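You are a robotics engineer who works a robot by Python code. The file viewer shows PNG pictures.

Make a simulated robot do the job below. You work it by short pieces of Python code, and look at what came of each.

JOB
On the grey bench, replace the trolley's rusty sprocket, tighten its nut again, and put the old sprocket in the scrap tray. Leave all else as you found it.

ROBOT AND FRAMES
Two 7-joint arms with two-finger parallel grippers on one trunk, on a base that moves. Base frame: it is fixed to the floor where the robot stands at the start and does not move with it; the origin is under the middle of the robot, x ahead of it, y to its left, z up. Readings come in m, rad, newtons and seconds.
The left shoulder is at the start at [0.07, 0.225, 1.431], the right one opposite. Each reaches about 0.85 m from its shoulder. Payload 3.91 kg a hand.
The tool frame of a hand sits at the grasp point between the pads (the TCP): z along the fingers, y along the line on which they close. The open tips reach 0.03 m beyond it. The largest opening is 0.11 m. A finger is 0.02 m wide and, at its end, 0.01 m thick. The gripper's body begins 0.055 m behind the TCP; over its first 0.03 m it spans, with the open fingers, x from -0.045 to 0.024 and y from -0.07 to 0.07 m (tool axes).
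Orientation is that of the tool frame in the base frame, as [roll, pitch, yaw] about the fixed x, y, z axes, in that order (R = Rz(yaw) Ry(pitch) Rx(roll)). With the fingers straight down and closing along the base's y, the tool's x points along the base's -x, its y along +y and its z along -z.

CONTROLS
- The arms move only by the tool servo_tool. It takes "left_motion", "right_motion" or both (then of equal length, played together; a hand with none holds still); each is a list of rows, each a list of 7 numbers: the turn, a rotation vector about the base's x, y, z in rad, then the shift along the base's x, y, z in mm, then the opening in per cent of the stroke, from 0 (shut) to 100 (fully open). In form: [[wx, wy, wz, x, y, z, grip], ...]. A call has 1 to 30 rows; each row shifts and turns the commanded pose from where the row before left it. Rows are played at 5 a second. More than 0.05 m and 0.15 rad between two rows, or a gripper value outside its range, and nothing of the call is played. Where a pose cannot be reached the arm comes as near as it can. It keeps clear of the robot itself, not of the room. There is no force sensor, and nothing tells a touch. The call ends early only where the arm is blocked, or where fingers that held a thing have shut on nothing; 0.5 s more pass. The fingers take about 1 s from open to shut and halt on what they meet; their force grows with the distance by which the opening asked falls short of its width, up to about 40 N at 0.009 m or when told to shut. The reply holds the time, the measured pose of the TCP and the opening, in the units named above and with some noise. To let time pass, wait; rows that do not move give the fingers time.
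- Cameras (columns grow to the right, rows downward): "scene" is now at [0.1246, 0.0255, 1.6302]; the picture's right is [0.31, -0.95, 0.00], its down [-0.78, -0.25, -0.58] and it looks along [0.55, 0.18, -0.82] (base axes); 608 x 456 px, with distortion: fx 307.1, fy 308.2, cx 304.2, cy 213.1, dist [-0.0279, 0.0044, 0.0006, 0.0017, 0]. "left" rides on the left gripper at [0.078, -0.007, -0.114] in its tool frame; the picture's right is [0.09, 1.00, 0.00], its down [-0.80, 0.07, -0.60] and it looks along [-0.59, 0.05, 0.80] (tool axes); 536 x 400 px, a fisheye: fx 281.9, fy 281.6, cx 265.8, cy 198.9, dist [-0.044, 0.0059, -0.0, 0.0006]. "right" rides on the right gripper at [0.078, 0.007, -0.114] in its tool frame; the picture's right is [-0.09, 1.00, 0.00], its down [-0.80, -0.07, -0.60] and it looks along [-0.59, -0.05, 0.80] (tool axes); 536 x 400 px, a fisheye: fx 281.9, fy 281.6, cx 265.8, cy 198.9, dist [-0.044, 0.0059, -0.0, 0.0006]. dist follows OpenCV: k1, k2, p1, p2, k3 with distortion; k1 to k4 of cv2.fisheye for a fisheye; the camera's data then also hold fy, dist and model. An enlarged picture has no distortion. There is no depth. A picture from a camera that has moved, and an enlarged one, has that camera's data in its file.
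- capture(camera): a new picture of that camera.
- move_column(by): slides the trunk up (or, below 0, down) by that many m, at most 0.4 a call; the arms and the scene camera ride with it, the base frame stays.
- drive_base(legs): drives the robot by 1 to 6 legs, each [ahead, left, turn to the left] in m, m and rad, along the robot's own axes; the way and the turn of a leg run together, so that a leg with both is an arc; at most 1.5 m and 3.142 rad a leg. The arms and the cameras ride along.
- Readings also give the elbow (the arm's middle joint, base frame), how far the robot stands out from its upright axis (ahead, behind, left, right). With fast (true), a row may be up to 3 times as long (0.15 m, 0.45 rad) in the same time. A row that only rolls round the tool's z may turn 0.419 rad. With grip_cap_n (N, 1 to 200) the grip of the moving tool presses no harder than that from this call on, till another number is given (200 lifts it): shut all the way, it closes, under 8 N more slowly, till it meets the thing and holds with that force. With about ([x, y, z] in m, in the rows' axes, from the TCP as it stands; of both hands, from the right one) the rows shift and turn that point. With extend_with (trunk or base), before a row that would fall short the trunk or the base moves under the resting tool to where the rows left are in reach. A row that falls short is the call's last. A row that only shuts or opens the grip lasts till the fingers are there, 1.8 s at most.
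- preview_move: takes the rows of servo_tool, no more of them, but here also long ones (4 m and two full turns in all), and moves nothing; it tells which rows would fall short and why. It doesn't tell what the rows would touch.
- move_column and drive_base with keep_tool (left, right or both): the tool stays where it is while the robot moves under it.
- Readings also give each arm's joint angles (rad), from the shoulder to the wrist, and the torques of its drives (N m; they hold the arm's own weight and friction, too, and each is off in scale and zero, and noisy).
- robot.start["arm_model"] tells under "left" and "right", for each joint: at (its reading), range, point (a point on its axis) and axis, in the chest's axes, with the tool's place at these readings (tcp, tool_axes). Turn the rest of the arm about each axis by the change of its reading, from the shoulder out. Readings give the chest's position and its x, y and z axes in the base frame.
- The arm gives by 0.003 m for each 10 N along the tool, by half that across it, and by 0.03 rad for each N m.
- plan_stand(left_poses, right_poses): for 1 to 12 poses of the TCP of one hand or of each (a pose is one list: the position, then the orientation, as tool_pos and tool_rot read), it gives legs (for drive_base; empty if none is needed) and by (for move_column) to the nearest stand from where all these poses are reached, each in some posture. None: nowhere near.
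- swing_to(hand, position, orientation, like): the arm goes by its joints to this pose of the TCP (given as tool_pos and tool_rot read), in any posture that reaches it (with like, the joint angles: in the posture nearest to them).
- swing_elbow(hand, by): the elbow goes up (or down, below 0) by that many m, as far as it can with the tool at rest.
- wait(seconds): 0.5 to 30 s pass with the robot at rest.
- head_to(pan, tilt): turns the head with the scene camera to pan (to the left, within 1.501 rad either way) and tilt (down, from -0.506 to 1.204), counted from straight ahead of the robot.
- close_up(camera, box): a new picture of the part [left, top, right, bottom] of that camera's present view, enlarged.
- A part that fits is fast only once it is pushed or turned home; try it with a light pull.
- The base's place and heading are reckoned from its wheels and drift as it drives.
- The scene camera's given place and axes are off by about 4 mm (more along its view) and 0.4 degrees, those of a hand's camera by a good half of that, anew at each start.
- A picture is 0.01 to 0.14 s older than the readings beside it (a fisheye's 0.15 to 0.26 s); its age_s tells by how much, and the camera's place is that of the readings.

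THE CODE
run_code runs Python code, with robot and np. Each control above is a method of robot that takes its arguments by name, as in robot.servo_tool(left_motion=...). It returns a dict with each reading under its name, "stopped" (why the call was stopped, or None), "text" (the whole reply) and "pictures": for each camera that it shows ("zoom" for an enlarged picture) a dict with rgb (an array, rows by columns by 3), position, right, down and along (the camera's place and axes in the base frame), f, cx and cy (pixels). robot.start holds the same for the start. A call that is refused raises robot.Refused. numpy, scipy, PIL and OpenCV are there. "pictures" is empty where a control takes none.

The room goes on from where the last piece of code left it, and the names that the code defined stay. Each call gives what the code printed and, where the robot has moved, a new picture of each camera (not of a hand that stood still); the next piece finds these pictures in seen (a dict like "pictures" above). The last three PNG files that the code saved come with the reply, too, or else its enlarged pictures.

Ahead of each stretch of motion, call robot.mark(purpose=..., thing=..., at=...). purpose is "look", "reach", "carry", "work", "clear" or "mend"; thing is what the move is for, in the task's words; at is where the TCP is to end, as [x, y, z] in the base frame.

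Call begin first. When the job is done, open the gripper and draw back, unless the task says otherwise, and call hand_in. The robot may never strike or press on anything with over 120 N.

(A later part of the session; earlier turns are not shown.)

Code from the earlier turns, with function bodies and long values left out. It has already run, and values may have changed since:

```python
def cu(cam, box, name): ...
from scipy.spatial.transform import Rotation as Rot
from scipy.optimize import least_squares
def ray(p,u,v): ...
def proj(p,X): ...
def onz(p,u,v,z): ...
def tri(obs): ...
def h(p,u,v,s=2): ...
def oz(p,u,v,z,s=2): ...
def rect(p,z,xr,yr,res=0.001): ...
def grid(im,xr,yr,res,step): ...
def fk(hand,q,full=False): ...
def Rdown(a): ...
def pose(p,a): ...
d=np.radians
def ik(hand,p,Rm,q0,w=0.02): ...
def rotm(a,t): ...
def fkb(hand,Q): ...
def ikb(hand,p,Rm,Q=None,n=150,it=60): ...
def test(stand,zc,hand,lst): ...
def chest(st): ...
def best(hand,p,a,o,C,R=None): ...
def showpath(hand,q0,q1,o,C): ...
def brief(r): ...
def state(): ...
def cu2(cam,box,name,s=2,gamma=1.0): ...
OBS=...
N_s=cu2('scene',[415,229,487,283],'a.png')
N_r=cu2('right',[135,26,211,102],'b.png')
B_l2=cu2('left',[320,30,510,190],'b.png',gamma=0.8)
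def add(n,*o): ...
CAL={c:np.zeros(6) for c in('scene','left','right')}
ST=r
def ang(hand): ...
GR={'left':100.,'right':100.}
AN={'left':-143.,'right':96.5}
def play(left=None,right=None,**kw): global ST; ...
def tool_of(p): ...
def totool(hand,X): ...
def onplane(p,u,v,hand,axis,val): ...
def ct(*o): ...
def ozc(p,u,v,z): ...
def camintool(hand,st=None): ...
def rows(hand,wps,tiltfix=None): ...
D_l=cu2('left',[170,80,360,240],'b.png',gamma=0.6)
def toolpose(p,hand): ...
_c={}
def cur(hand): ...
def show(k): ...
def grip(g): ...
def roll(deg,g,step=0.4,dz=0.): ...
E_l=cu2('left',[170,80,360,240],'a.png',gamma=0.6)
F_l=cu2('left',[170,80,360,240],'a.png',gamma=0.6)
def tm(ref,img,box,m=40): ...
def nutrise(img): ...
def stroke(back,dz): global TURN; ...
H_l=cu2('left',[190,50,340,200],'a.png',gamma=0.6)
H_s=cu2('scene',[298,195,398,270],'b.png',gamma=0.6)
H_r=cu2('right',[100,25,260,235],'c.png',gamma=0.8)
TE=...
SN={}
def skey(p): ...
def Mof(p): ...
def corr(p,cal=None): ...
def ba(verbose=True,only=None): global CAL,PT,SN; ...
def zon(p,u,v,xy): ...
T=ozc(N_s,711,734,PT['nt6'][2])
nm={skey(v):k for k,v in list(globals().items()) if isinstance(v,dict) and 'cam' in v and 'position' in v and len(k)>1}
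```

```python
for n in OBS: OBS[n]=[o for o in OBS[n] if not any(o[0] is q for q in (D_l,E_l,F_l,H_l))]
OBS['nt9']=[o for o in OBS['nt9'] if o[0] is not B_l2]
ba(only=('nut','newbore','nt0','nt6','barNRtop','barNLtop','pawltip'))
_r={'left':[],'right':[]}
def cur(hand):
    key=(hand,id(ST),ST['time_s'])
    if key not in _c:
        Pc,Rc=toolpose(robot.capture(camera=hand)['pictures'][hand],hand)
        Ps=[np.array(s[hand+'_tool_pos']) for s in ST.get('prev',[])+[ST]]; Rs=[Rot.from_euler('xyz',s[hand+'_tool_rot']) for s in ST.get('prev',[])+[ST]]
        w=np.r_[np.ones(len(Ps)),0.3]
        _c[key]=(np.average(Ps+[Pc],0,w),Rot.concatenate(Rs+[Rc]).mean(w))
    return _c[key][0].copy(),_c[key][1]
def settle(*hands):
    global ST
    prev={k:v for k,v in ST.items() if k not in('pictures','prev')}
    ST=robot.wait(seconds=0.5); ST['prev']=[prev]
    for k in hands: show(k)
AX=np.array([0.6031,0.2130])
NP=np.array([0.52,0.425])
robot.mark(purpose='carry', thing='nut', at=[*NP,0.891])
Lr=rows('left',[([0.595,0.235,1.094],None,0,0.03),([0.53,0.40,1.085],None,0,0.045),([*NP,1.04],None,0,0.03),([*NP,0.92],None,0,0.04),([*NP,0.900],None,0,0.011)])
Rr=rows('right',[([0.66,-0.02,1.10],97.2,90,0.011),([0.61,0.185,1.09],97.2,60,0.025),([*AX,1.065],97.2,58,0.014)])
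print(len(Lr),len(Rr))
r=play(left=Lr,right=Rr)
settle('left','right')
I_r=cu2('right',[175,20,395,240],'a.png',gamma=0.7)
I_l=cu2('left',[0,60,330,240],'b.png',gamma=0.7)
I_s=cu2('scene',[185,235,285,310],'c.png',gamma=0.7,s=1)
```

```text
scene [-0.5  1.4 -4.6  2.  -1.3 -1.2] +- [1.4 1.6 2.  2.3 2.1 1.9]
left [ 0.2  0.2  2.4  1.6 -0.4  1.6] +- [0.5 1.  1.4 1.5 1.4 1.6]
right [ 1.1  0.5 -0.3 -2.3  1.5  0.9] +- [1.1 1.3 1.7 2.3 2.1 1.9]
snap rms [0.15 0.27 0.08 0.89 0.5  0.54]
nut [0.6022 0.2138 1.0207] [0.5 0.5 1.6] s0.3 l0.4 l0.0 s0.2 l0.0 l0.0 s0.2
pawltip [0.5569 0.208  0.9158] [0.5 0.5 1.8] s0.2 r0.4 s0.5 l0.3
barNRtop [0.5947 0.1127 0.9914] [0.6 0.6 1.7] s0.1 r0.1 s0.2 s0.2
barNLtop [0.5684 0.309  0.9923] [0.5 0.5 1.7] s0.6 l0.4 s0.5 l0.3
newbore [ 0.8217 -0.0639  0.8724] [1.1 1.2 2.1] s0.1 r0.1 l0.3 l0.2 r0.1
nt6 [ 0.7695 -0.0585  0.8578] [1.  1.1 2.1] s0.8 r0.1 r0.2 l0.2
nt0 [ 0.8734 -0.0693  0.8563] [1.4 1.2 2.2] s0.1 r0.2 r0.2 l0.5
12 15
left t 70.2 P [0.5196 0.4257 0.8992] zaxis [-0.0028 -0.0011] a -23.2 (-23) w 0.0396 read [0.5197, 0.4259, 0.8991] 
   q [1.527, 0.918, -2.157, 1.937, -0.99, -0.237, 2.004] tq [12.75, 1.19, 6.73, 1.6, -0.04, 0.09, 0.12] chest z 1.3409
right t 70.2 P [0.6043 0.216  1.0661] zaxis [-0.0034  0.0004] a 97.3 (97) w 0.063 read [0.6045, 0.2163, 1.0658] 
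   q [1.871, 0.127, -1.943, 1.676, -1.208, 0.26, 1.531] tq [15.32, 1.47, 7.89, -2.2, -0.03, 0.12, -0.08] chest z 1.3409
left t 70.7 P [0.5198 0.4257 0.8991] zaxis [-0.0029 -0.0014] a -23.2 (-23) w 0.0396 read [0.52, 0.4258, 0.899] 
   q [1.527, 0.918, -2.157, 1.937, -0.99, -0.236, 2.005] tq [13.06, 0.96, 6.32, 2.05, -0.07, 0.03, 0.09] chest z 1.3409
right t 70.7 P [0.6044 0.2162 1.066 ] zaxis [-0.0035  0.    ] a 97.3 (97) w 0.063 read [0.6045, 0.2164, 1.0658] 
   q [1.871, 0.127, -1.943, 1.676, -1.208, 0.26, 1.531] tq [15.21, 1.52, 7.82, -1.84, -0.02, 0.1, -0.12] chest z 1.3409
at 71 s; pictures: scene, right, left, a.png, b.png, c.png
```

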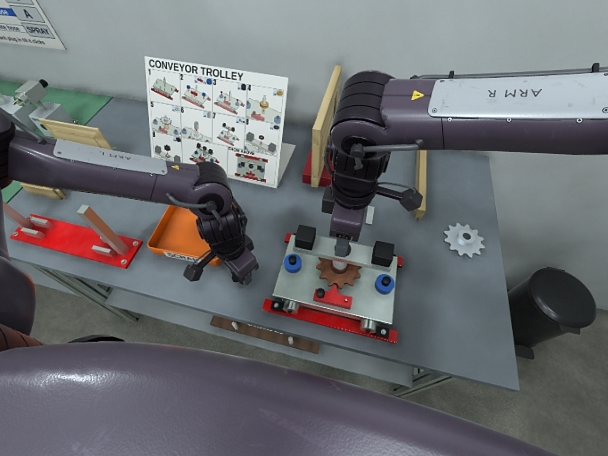

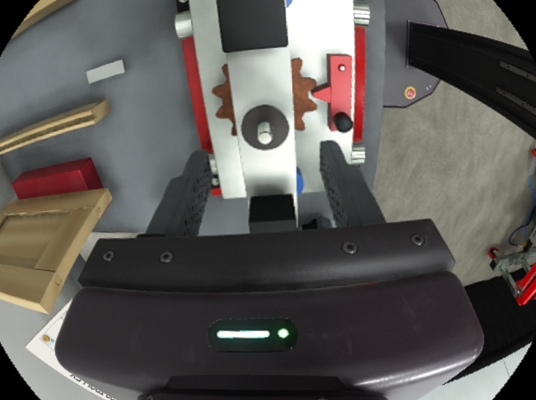

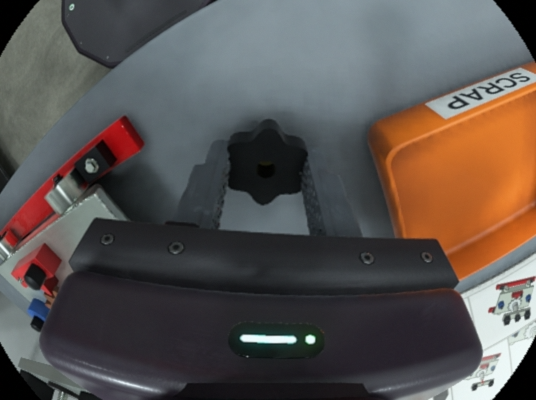

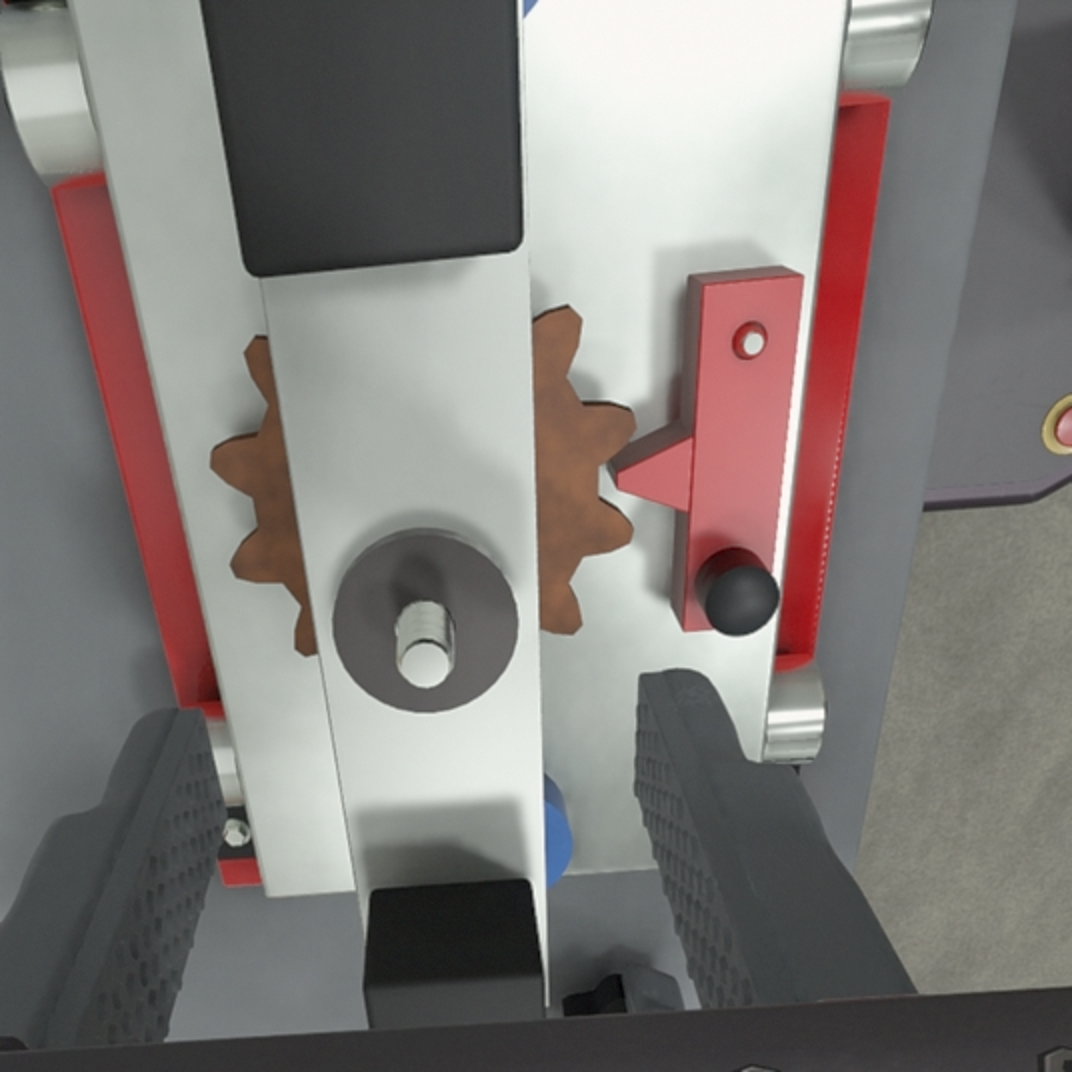

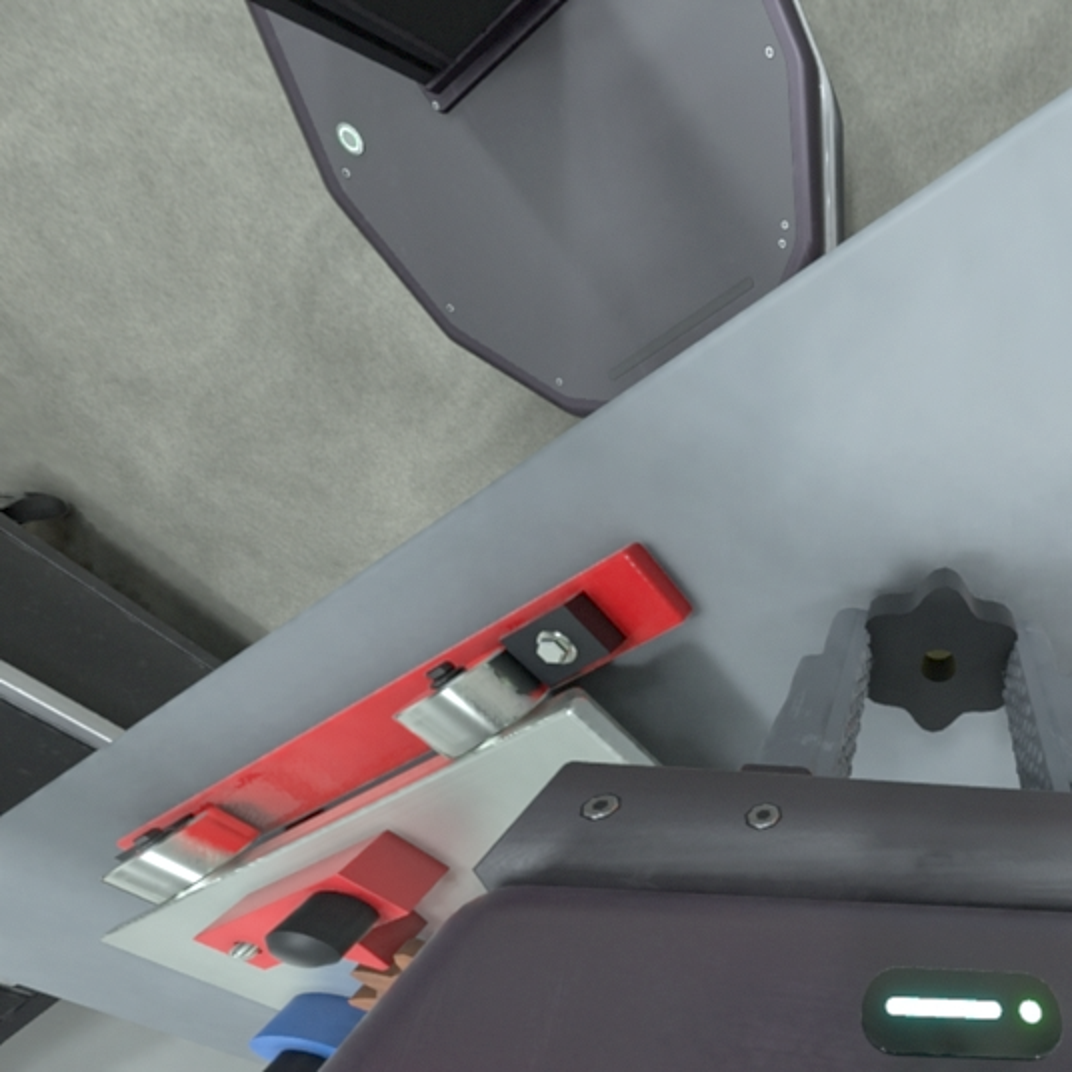

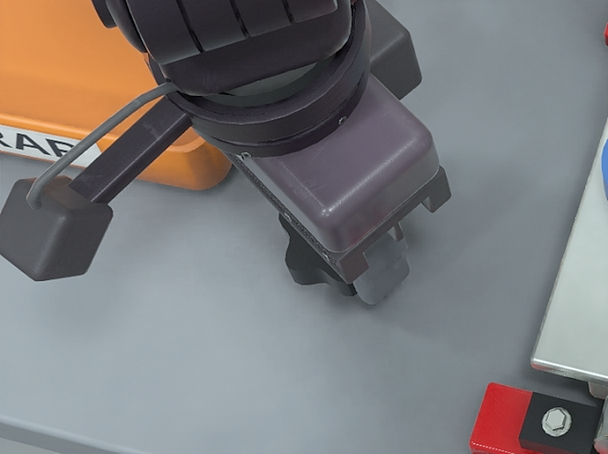

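```python
add('stud',h(H_s,538,593),h(I_r,425,664)); add('washer',h(H_s,528,641),h(I_r,425,624))
add('pin',h(I_r,752,342),h(I_l,237,953)); add('pawlNR',h(I_r,803,275),h(I_l,194,938)); add('pawlFR',h(I_r,702,283)); add('pawlFL',h(I_r,684,631),h(I_l,411,911)); add('pawltip',h(I_r,618,481)); add('boltL',h(I_l,551,650)); add('plateNR',h(I_l,102,938)); add('pawlNL',h(I_l,344,872))
ba(only=('nut','stud','washer','newbore','nt0','nt6','barNRtop','barNLtop','pawltip','boltL','pawlFL'))
print('stud in tool',totool('right',PT['stud']))
I_r2=cu2('right',[170,70,360,240],'a.png',gamma=0.6)
e1=[ozc(I_r,u,v,0.992) for u,v in [(263,290),(357,890),(528,270),(545,880)]];print(e1, np.degrees(np.arctan2(*(e1[1]-e1[0])[[1,0]])), np.degrees(np.arctan2(*(e1[3]-e1[2])[[1,0]])))
```

```text
scene [-0.4  1.6 -5.4  2.1 -1.6 -1.1] +- [1.3 1.6 1.9 2.3 2.  1.8]
left [ 0.3  0.1  1.9  0.6 -0.3  0.8] +- [0.5 1.  1.3 1.4 1.3 1.5]
right [ 1.2  0.5 -0.1 -1.9  1.   0.8] +- [0.9 1.1 1.5 2.2 2.  1.8]
snap rms [0.14 0.27 0.26 1.03 0.6  0.92]
nut [0.6022 0.2138 1.0203] [0.4 0.4 1.6] s0.3 l0.3 l0.0 s0.2 l0.1 l0.0 s0.2
boltL [0.4819 0.3171 0.8768] [0.5 0.5 1.7] s0.1 l0.5 s0.1 l0.0 l0.1
pin [0.5316 0.1764 0.9204] [0.5 0.5 1.6] s0.1 r0.5 l0.4 l0.1 s0.4 l0.2 r0.1 l0.9
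pawltip [0.5566 0.208  0.9159] [0.5 0.5 1.7] s0.2 r0.9 s0.5 l0.2 r0.4
barNRtop [0.5946 0.1126 0.9912] [0.5 0.6 1.6] s0.1 r0.1 s0.2 s0.2
barNLtop [0.5683 0.3092 0.9921] [0.5 0.5 1.6] s0.5 l0.4 s0.4 l0.3
plateNR [0.5259 0.0738 0.8985] [0.6 0.7 1.7] s0.9 r0.3 l0.1 l0.1
newbore [ 0.8219 -0.064   0.8719] [1.  0.9 1.8] s0.2 r0.1 l0.3 l0.2 r0.1
pawlFL [0.5335 0.2449 0.9166] [0.5 0.5 1.6] l0.3 s0.3 s0.3 l0.3 l0.2 r0.1 l0.3
nt6 [ 0.7697 -0.0586  0.8574] [0.9 0.9 1.9] s0.8 r0.2 r0.1 l0.3
nt0 [ 0.8736 -0.0694  0.8559] [1.2 1.  2. ] s0.2 r0.2 r0.2 l0.5
stud [0.6028 0.2139 1.0118] [0.6 1.1 2.6] s0.2 r0.1
washer [0.6028 0.2137 0.9951] [0.6 1.  2.7] s0.2 r0.1
stud in tool [0.0021 0.0017 0.0541]
[array([0.63  , 0.1614, 0.992 ]), array([0.6155, 0.2769, 0.992 ]), array([0.5889, 0.1572, 0.992 ]), array([0.5742, 0.2728, 0.992 ])] 97.11008328712639 97.22744798568458
at 71 s; pictures: a.png
```

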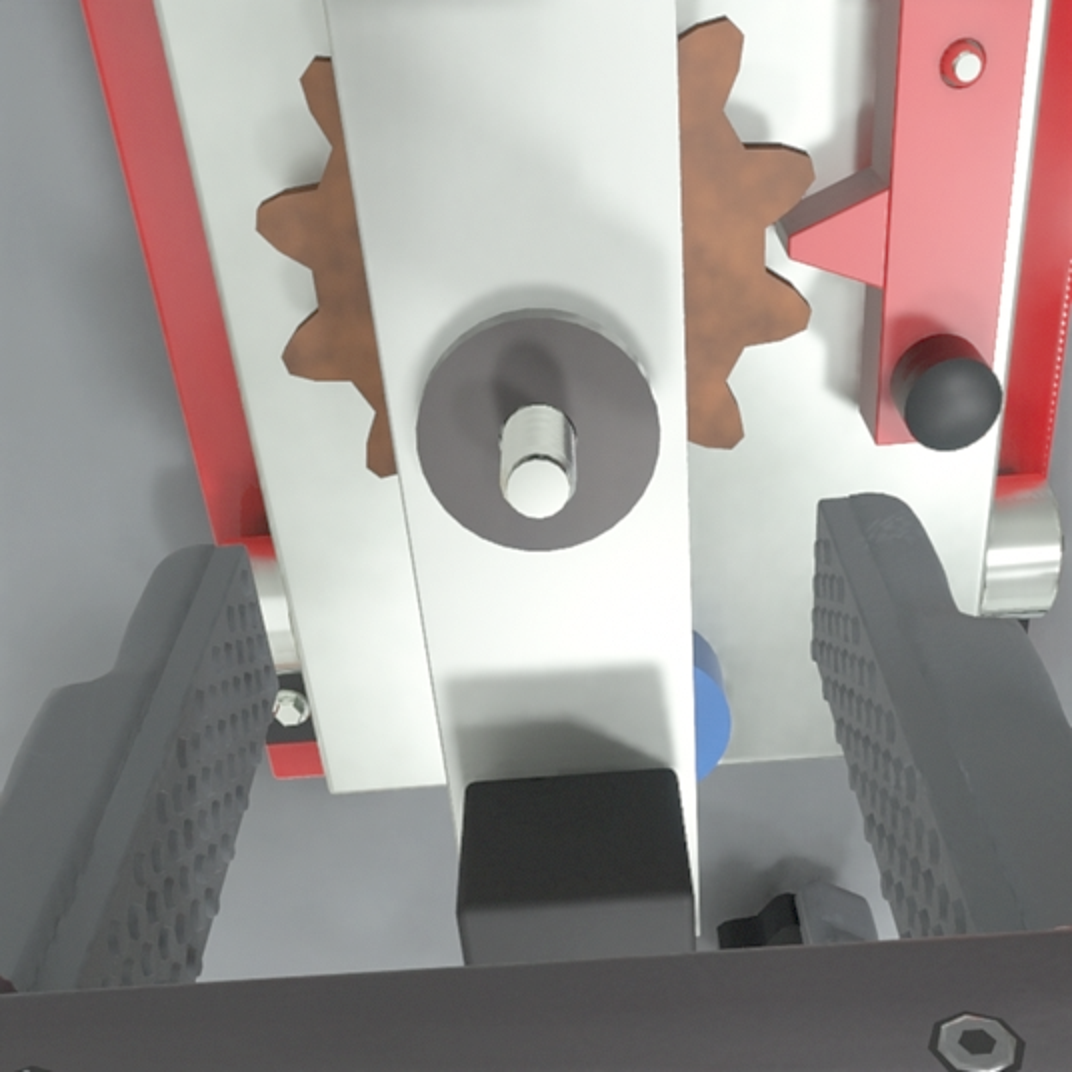

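```python
AXR=np.array([0.6026,0.2137])
robot.mark(purpose='reach', thing='crossbar', at=[*AXR,1.010])
r=play(left=[[0,0,0,0,0,z,0] for z in (-3,-2.5,-2,-1.5)],right=rows('right',[([*AXR,1.03],None,56,0.013),([*AXR,1.010],None,54,0.008)]))
settle('left','right')
J_r=cu2('right',[170,70,360,240],'a.png',gamma=0.6)
J_s=cu2('scene',[185,235,285,310],'c.png',gamma=0.7,s=1)
a,m1=tm(I_s,J_s,(280,230,350,300)); b,m2=tm(I_s,J_s,(470,370,600,445),8); c_,m3=tm(I_s,J_s,(300,150,440,260))
pzs=(proj(corr(I_s),[*NP,0.876])-proj(corr(I_s),[*NP,0.875]))[0]
print(a,b,c_,pzs,(a-b)@pzs/(pzs@pzs))
J_l=cu2('left',[170,80,360,240],'b.png',gamma=0.6,s=1)
```

```text
left t 72.1 P [0.519 0.426 0.891] zaxis [-0.0034 -0.0018] a -23.2 (-23) w 0.0396 read [0.5191, 0.4265, 0.891] 
   q [1.506, 0.909, -2.159, 1.918, -0.972, -0.244, 1.995] tq [13.76, 1.82, 6.51, 2.15, -0.14, 0.05, 0.08] chest z 1.3393
right t 72.1 P [0.6027 0.2129 1.0083] zaxis [-0.0044 -0.0019] a 97.3 (97) w 0.0601 read [0.6029, 0.2128, 1.008] 
   q [1.777, 0.099, -2.028, 1.637, -1.124, 0.176, 1.52] tq [15.78, 0.67, 7.73, -1.31, 0.0, 0.19, -0.04] chest z 1.3393
left t 72.6 P [0.5191 0.4261 0.8911] zaxis [-0.0031 -0.0017] a -23.2 (-23) w 0.0396 read [0.5192, 0.4264, 0.8912] 
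   q [1.506, 0.909, -2.159, 1.918, -0.972, -0.244, 1.995] tq [12.88, 0.78, 6.2, 1.94, -0.07, -0.03, 0.03] chest z 1.3394
right t 72.6 P [0.6027 0.2129 1.0085] zaxis [-0.004  -0.0016] a 97.3 (97) w 0.0601 read [0.6028, 0.213, 1.0085] 
   q [1.777, 0.099, -2.026, 1.637, -1.124, 0.176, 1.52] tq [15.36, 1.46, 7.74, -1.44, -0.04, 0.1, -0.08] chest z 1.3394
[2.967  9.2971] [-0.2771 -0.8351] [ 3.3033 10.1062] [-0.4325 -1.0772] -9.141322783295426
at 73 s; pictures: scene, right, left, a.png, c.png, b.png
```

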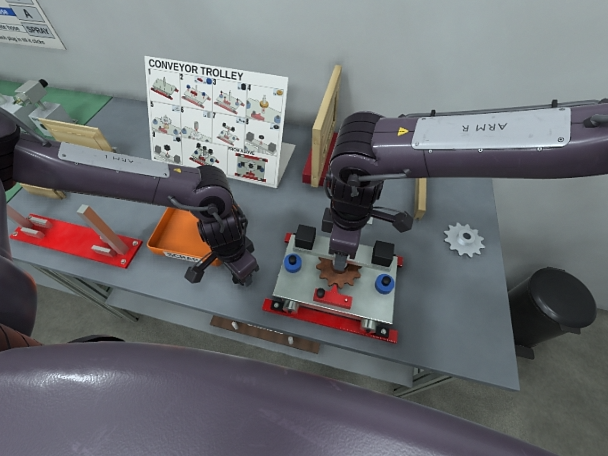

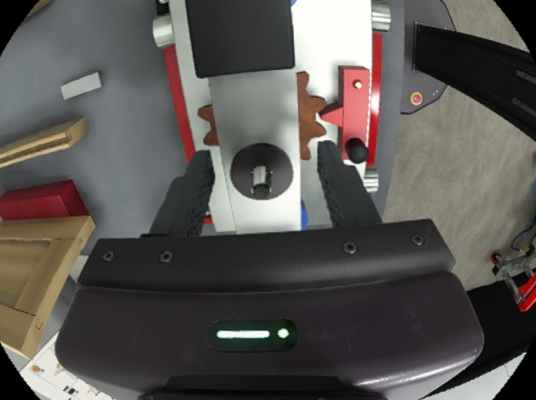

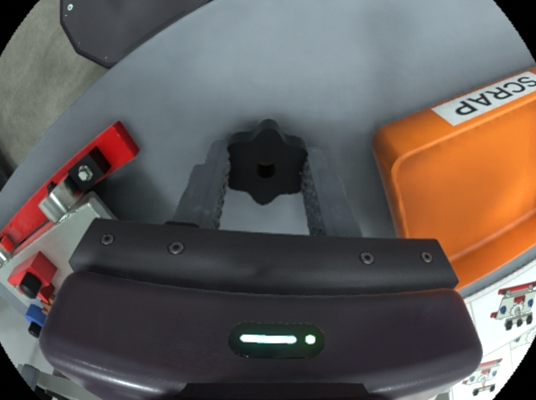

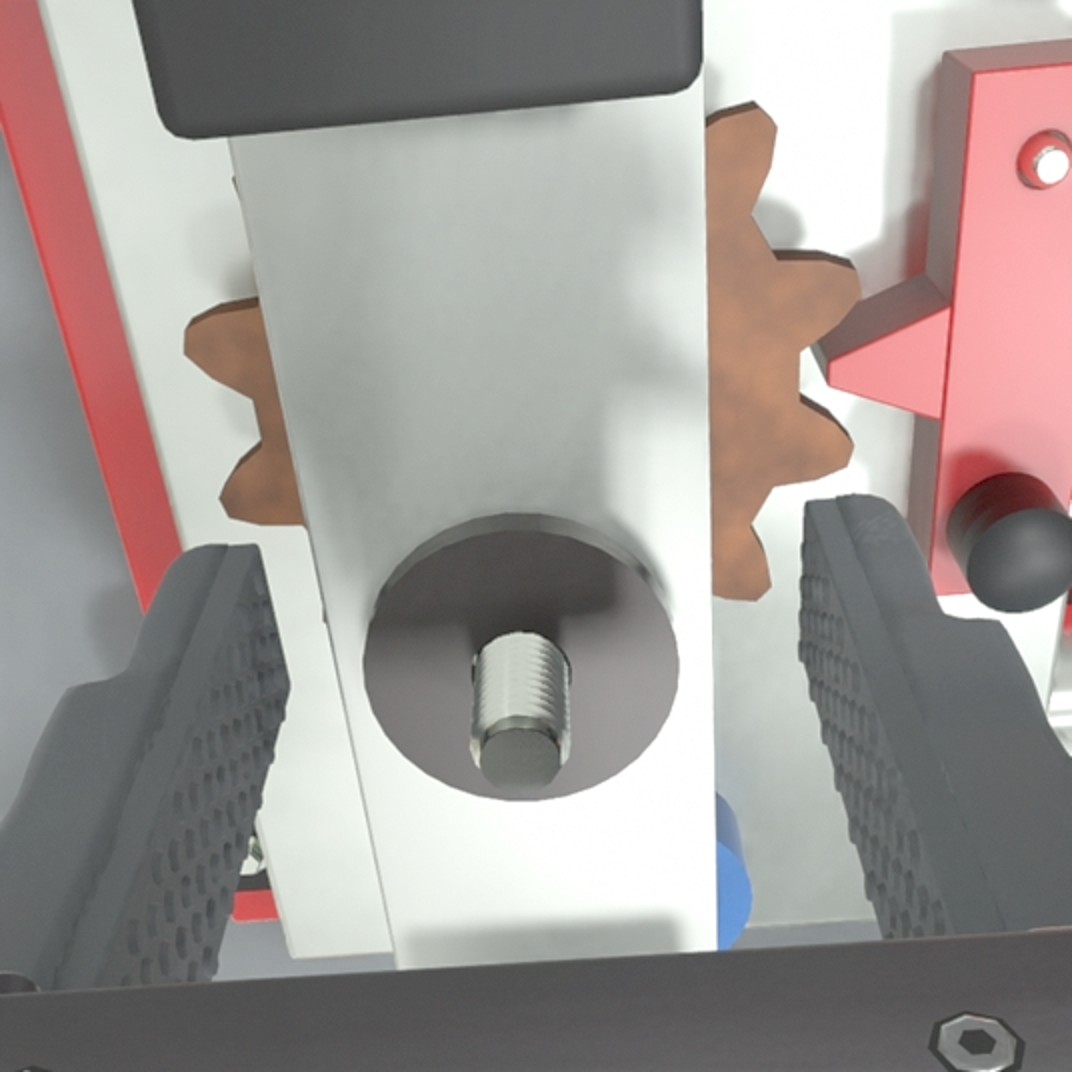

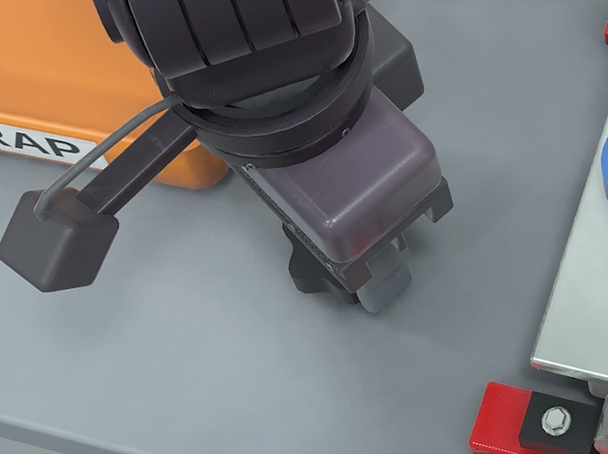

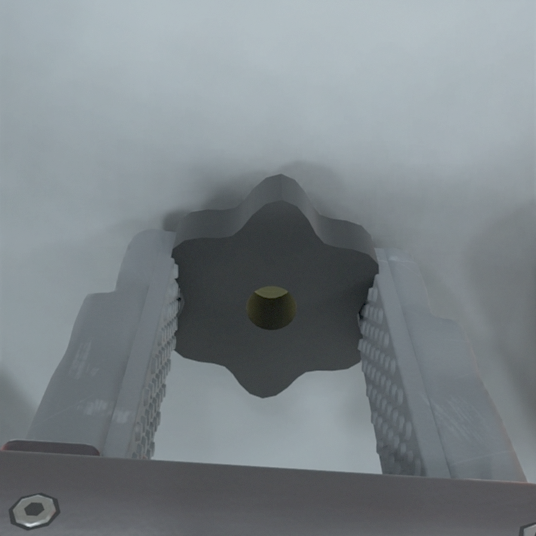

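```python
robot.mark(purpose='reach', thing='crossbar', at=[0.6043,0.2135,1.0095])
r=play(left=[[0,0,0,0,0,-1.2,0],[0,0,0,0,0,-1,0]],right=[[0,0,0,1.6,0.6,1.0,50],[0,0,0,0,0,0,44],[0,0,0,0,0,0,38],[0,0,0,0,0,0,0]])
settle('left','right')
K_r=cu2('right',[170,70,360,240],'a.png',gamma=0.6)
K_s=cu2('scene',[185,235,285,310],None)
a,m1=tm(J_s,K_s,(280,230,350,300)); b,m2=tm(J_s,K_s,(470,370,600,445),8)
print(a,b,(a-b)@pzs/(pzs@pzs))
K_s2=cu2('scene',[298,205,398,280],'b.png',gamma=0.7)
```

```text
left t 74.3 P [0.519  0.4257 0.8909] zaxis [-0.0046 -0.001 ] a -23.2 (-23) w 0.0396 read [0.519, 0.426, 0.891] 
   q [1.506, 0.906, -2.159, 1.916, -0.974, -0.244, 1.995] tq [11.61, 0.86, 6.03, 1.5, 0.43, -0.12, 0.12] chest z 1.3394
right t 74.3 P [0.6027 0.2131 1.01  ] zaxis [0.0024 0.0026] a 97.2 (97) w 0.0414 read [0.6025, 0.2133, 1.0098] 
   q [1.777, 0.103, -2.025, 1.641, -1.122, 0.169, 1.522] tq [15.01, 0.89, 7.67, -0.36, -0.22, 0.67, -0.1] chest z 1.3394
left t 74.8 P [0.519  0.4258 0.8909] zaxis [-0.0046 -0.0009] a -23.2 (-23) w 0.0396 read [0.5191, 0.426, 0.891] 
   q [1.506, 0.906, -2.159, 1.918, -0.974, -0.244, 1.997] tq [12.07, 1.14, 5.65, 1.5, 0.45, -0.1, 0.1] chest z 1.3394
right t 74.8 P [0.6026 0.2132 1.0099] zaxis [0.0023 0.0025] a 97.2 (97) w 0.0414 read [0.6025, 0.2133, 1.0098] 
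   q [1.777, 0.103, -2.025, 1.641, -1.122, 0.169, 1.522] tq [14.9, 0.9, 7.61, -0.44, -0.22, 0.62, -0.09] chest z 1.3394
[0.8767 0.2855] [ 0.2902 -0.1714] -0.5534664554827754
at 75 s; pictures: scene, right, a.png, b.png
```

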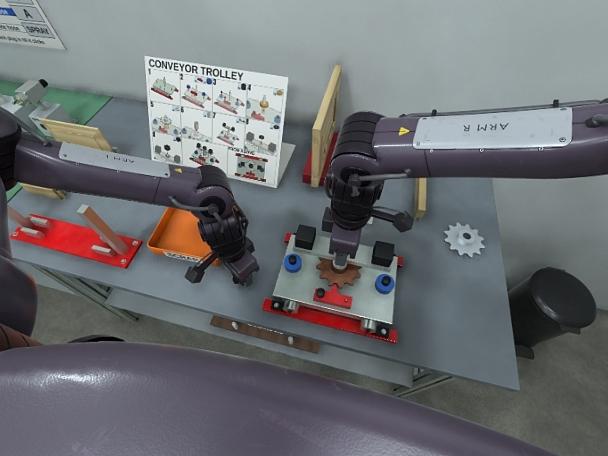

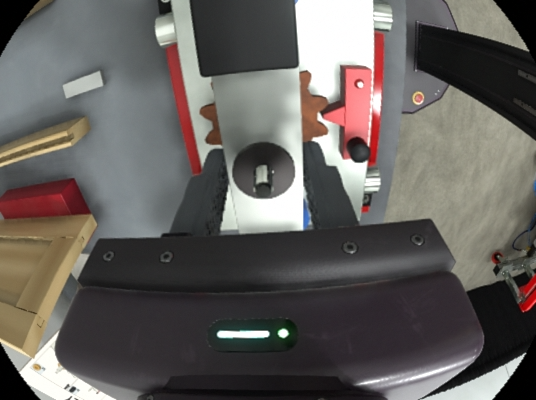

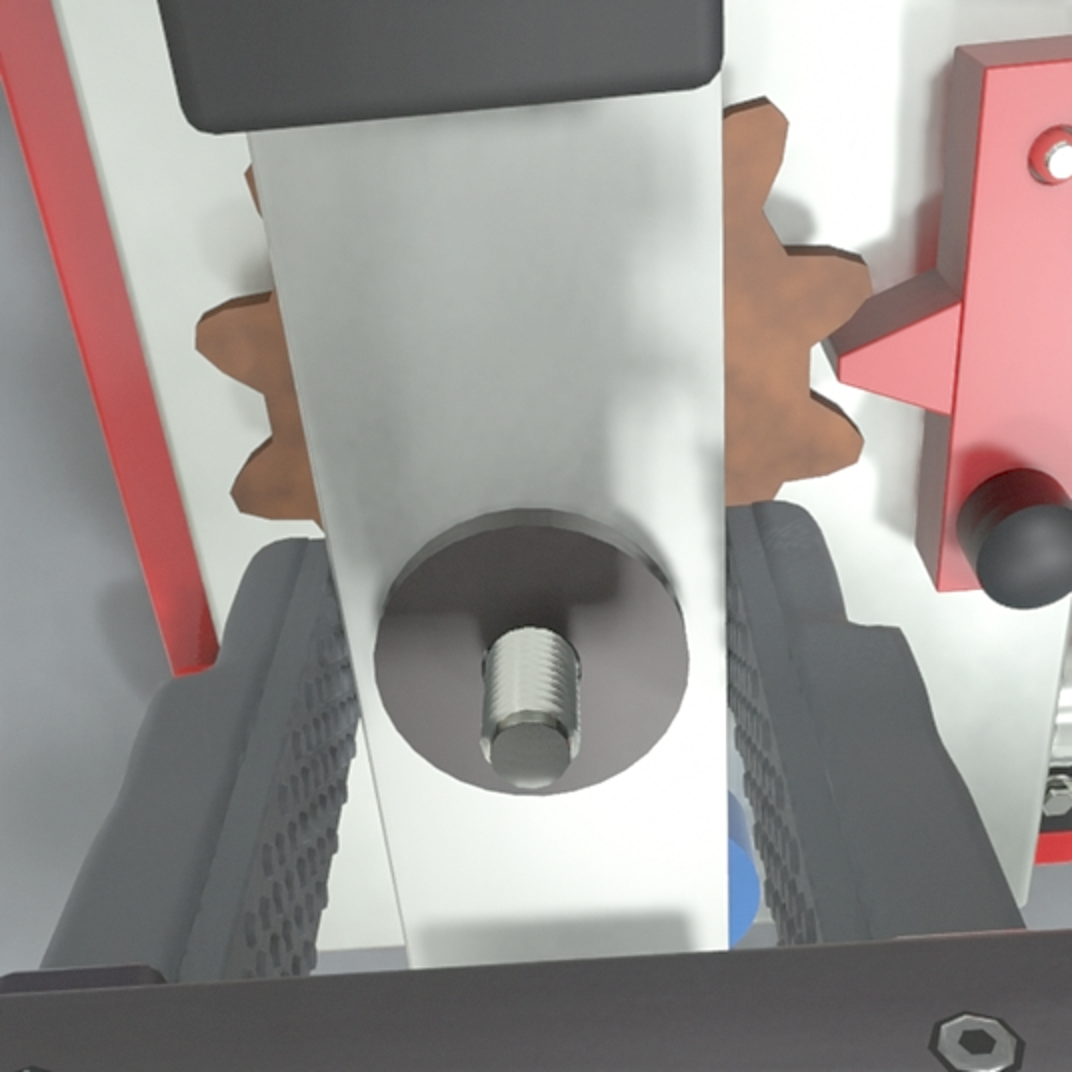

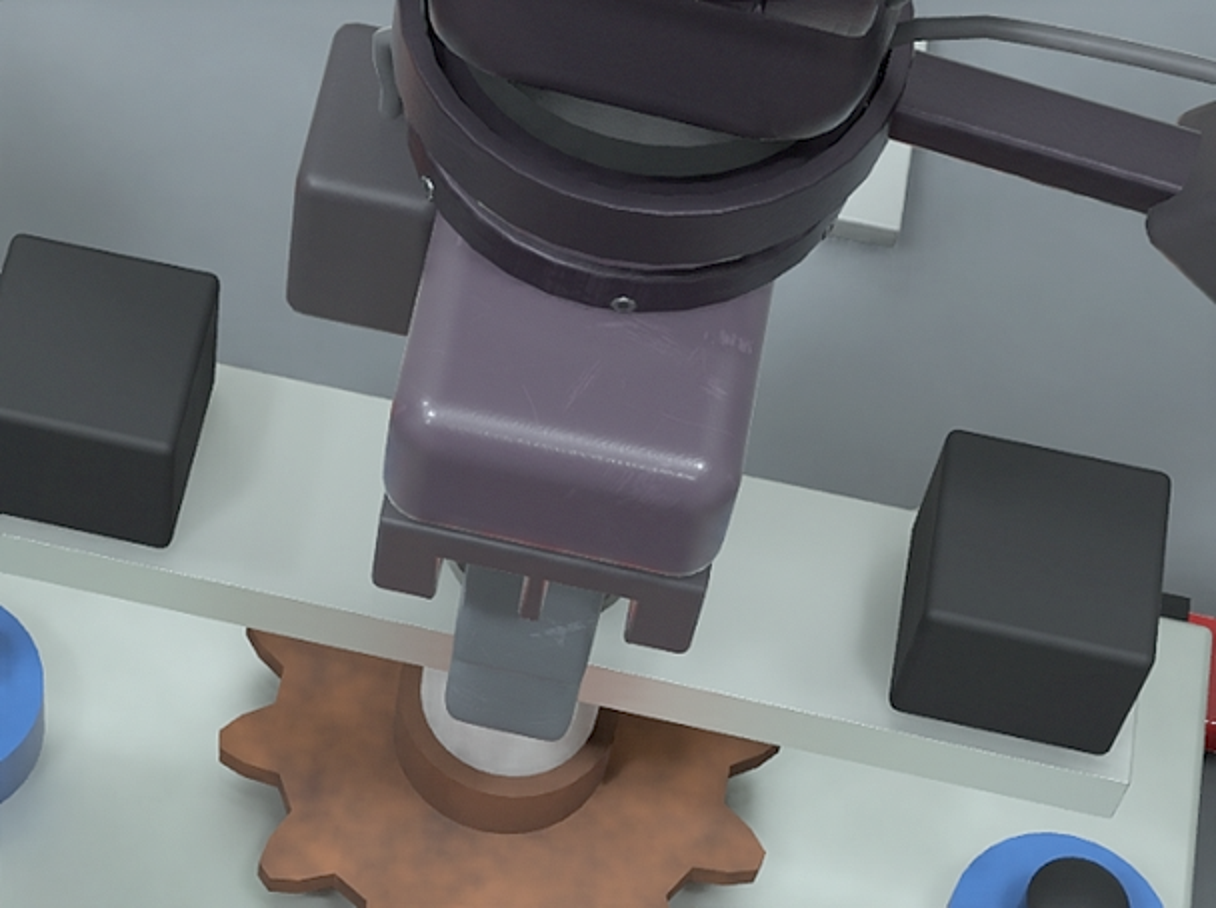

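```python
NUT_PARK=cur('left'); NUT_PARK_IMG=cu2('left',[170,80,360,240],None)
BAR_ON=cur('right'); BAR_ON_IMG=K_r; BAR_ON_FULL=robot.capture(camera='right')['pictures']['right']
robot.mark(purpose='clear', thing='nut', at=[*NP,0.99])
r=play(left=grip(54))
NUT_OPEN_IMG=cu2('left',[170,80,360,240],None); NUT_OPEN=cur('left')
robot.mark(purpose='carry', thing='crossbar', at=[0.60,-0.065,0.881])
zs=(2,3,4,5,5,6,7,8,9)
r=play(left=[[0,0,0,0,0,z,54] for z in (4,8,12,15,15,15,15,15,10)],right=[[0,0,0,-0.9 if i==0 else 0,-0.1 if i==0 else 0,z,0] for i,z in enumerate(zs)])
settle('right')
L_r=cu2('right',[170,70,360,240],'a.png',gamma=0.6); BAR_UP=cur('right'); BAR_UP_FULL=robot.capture(camera='right')['pictures']['right']
L_s=cu2('scene',[278,190,418,295],'b.png',gamma=0.7)
```

```text
left t 75.8 P [0.5181 0.4257 0.8891] zaxis [-0.0042 -0.0027] a -23.2 (-23) w 0.0594 read [0.5179, 0.4256, 0.8893] 
   q [1.503, 0.906, -2.161, 1.915, -0.969, -0.244, 1.991] tq [13.78, 1.83, 6.42, 2.44, -0.05, -0.01, 0.08] chest z 1.3393
left t 78.1 P [0.5194 0.426  0.9977] zaxis [-0.0039 -0.003 ] a -23.2 (-23) w 0.0594 read [0.5194, 0.4263, 0.9977] 
   q [1.733, 1.025, -2.053, 2.122, -1.234, -0.103, 2.107] tq [11.29, -0.21, 6.76, 0.67, -0.14, 0.08, 0.04] chest z 1.3404
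right t 78.1 P [0.6014 0.2134 1.0607] zaxis [0.0021 0.0019] a 97.2 (97) w 0.0414 read [0.6012, 0.2137, 1.0607] 
   q [1.859, 0.133, -1.95, 1.686, -1.199, 0.241, 1.536] tq [16.13, 1.47, 8.65, -2.57, 0.02, 0.07, -0.1] chest z 1.3404
right t 78.6 P [0.6012 0.2136 1.0605] zaxis [0.0022 0.0021] a 97.2 (97) w 0.0414 read [0.601, 0.2138, 1.0604] 
   q [1.859, 0.133, -1.95, 1.686, -1.199, 0.239, 1.536] tq [16.09, 1.73, 8.78, -2.25, 0.0, 0.09, -0.11] chest z 1.3404
at 79 s; pictures: scene, right, left, a.png, b.png
```

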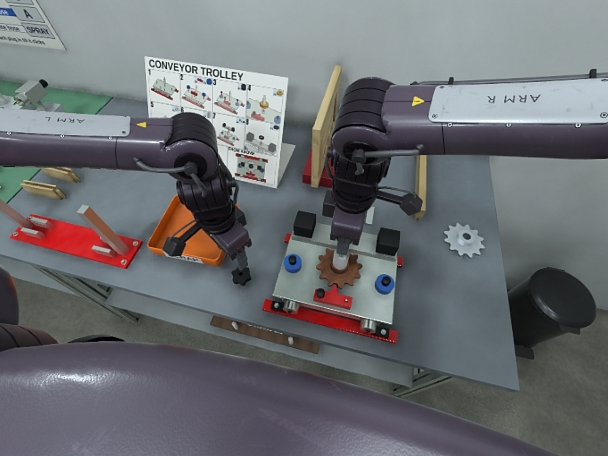

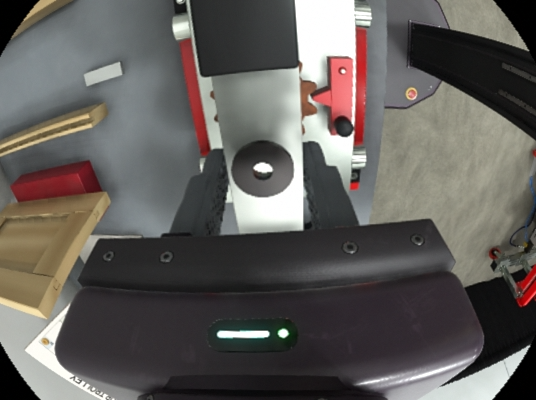

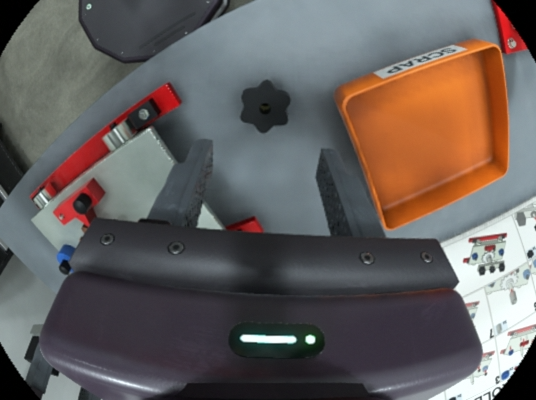

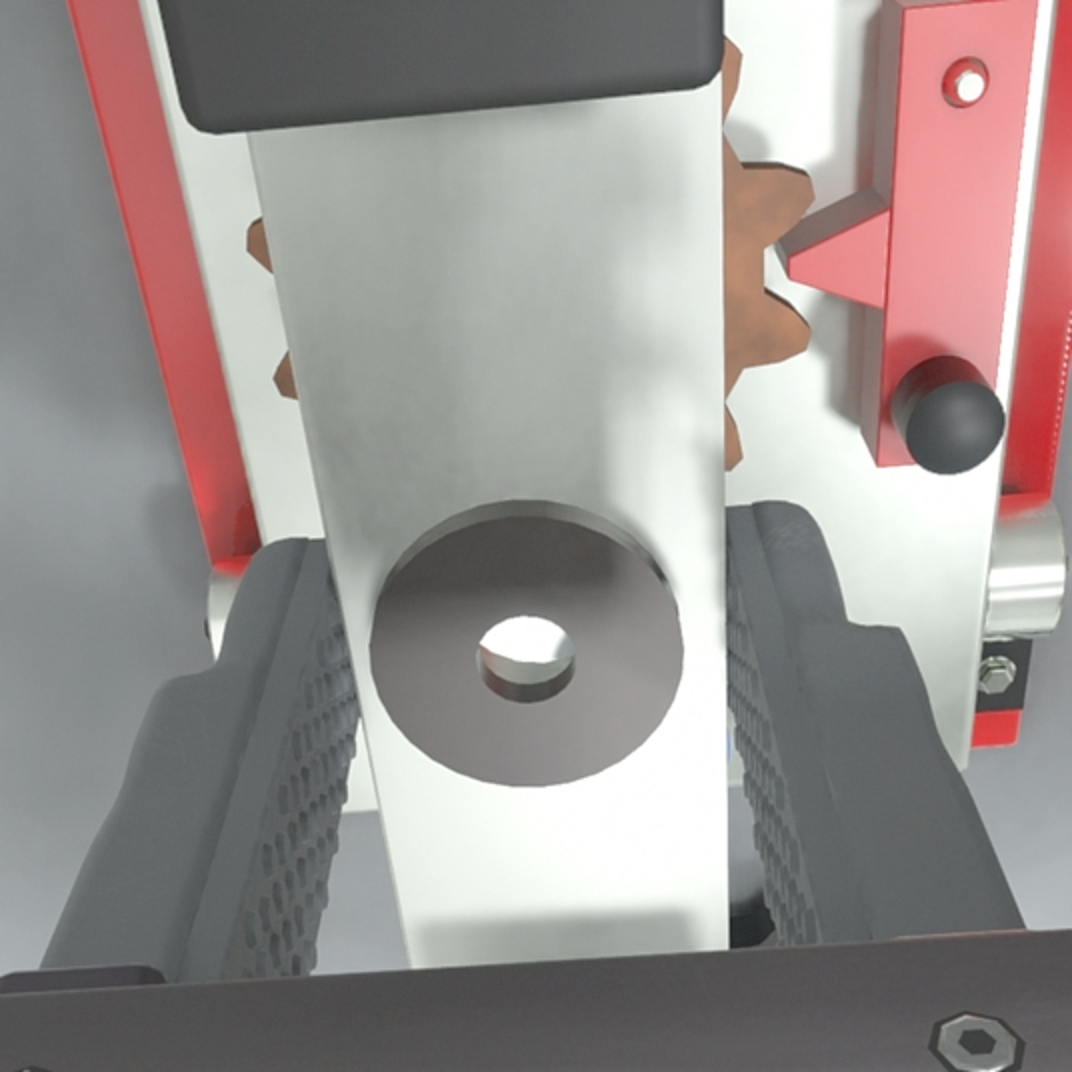

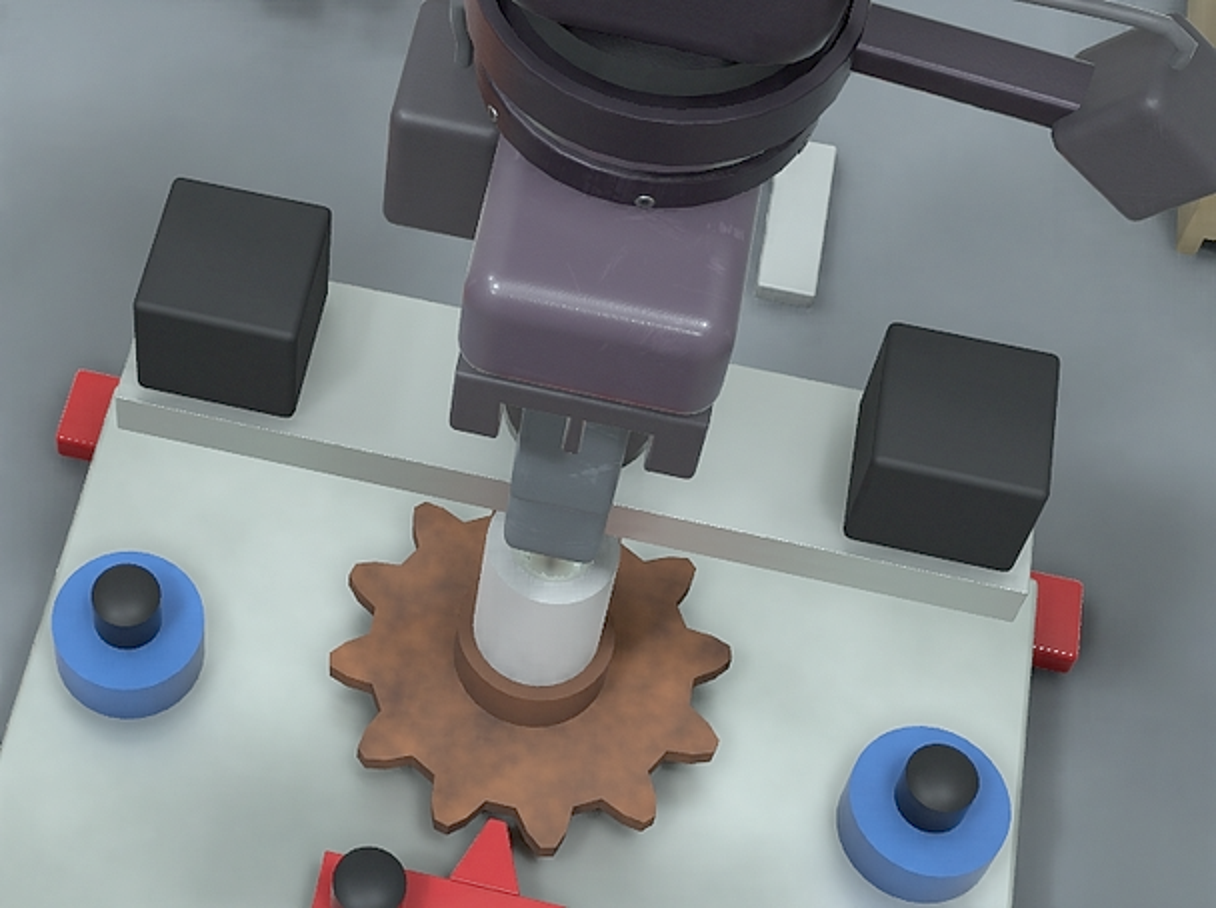

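```python
def RT(a,t=0): return Rot.from_euler('z',d(a))*Rot.from_euler('y',d(t))*Rdown(0)
TL={'left':0.,'right':0.}
def ang(hand):
    y=cur(hand)[1].as_matrix()[:,1]; return (np.degrees(np.arctan2(y[1],y[0]))-90+180)%360-180
def tcpE(E,a,t=25,x0=-0.003): return np.array(E,float)-RT(a,t).apply([x0,0,0.03])
def rows2(hand,wps,start=None):
    """wps: (position, a, tilt, opening, largest step); orientation steps are taken from the nominal angles"""
    p=cur(hand)[0] if start is None else np.array(start,float); a=AN[hand]; t=TL[hand]; g=GR[hand]; out=[]
    for P,A,T,G,step in wps:
        A=a if A is None else A; T=t if T is None else T; G=g if G is None else G; P=np.array(P,float)
        n=int(max(1,np.ceil(np.linalg.norm(P-p)/step-1e-6),np.ceil(np.hypot(d(A-a),d(T-t))/0.146)))
        for i in range(n):
            w=(RT(a+(A-a)*(i+1)/n,t+(T-t)*(i+1)/n)*RT(a+(A-a)*i/n,t+(T-t)*i/n).inv()).as_rotvec()
            out.append([*map(float,w),*map(float,(P-p)/n*1000),float(g+(G-g)*(i+1)/n)])
        p,a,t,g=P,A,T,G
    END[hand]=(a,t); return out
END={}
def go(left=None,right=None,**kw):
    r=play(left=left,right=right,**kw)
    if not r['stopped']:
        for k,v in (('left',left),('right',right)):
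            if v and k in END: AN[k],TL[k]=END.pop(k)
    return r
def show(k):
    P,R=cur(k); a=ang(k); z=R.as_matrix()[:,2]; zz=Rot.from_euler('z',-d(a)).apply(z)
    print(k,'t',ST['time_s'],'P',P,'E',P+R.apply([-0.003,0,0.03]),'a %.1f tilt %.2f side %.2f'%(a,-np.degrees(np.arcsin(zz[0])),np.degrees(np.arcsin(zz[1]))),'w',ST[k+'_gripper_width'],'\n   q',ST[k+'_joint angles'],'tq',ST[k+'_joint torques'])
def test2(hand,lst):
    o,C=chest(ST)
    for n,E,a,t in lst:
        try:
            q,m=best(hand,tcpE(E,a,t),a,o,C,RT(a,t)); print(hand,n,a,np.round(q,2),'%.2f'%m)
        except ValueError: print(hand,n,a,'none')
for a in (-143,-173):
    test2('left',[('above',[*AX,1.05],a,25),('hub',[*AX,0.92],a,25),('park',[0.64,0.445,0.86],a,25),('tray',[0.59,0.59,0.865],a,25)])
for a in (157,187):
    test2('right',[('above',[*AX,1.05],a,25),('hub',[*AX,0.92],a,25),('new',[0.822,-0.064,0.86],a,25)])
print(AN,GR)
T_l=cu2('left',[325,30,520,235],'a.png',s=1); T_s=cu2('scene',[135,185,255,275],'b.png',s=1)
```

```text
left above -143 [ 2.14 -0.08 -2.13  1.92 -1.17  0.07  0.85] 0.30
left hub -143 [ 1.72 -0.12 -2.23  1.71 -1.18 -0.26  0.78] 0.28
left park -143 [ 1.38  0.74 -2.03  1.71 -0.95 -0.65 -0.13] 0.52
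left tray -143 [ 1.13  1.24 -1.75  1.78 -0.72 -0.61 -0.69] 0.73
left above -173 [ 2.14  0.12 -2.14  2.09 -1.02 -0.15  0.32] 0.42
left hub -173 [ 1.62  0.16 -2.14  1.87 -1.07 -0.54  0.11] 0.40
left park -173 [ 0.95  1.01 -1.52  1.78 -0.72 -0.64 -1.11] 0.73
left tray -173 [ 0.68  1.36 -1.29  1.77 -0.56 -0.38 -1.41] 0.74
right above 157 [ 2.09 -0.17 -2.08  1.8  -1.23  0.09  0.84] 0.24
right hub 157 [ 0.48  0.18 -1.22  1.72  0.35 -1.79 -1.8 ] 0.22
right new 157 [ 1.35  0.6  -1.93  1.21 -0.87 -0.41 -0.45] 0.60
right above 187 [ 2.12  0.01 -2.1   2.   -1.04 -0.11  0.36] 0.41
right hub 187 [ 0.36  0.22 -1.21  1.81  0.91 -1.58 -2.84] 0.43
right new 187 [ 1.24  0.78 -1.77  1.29 -0.69 -0.31 -1.15] 0.78
{'left': np.float64(-23.070369344964256), 'right': np.float64(97.18286244541368)} {'left': 54, 'right': 0}
at 79 s; pictures: a.png, b.png
```

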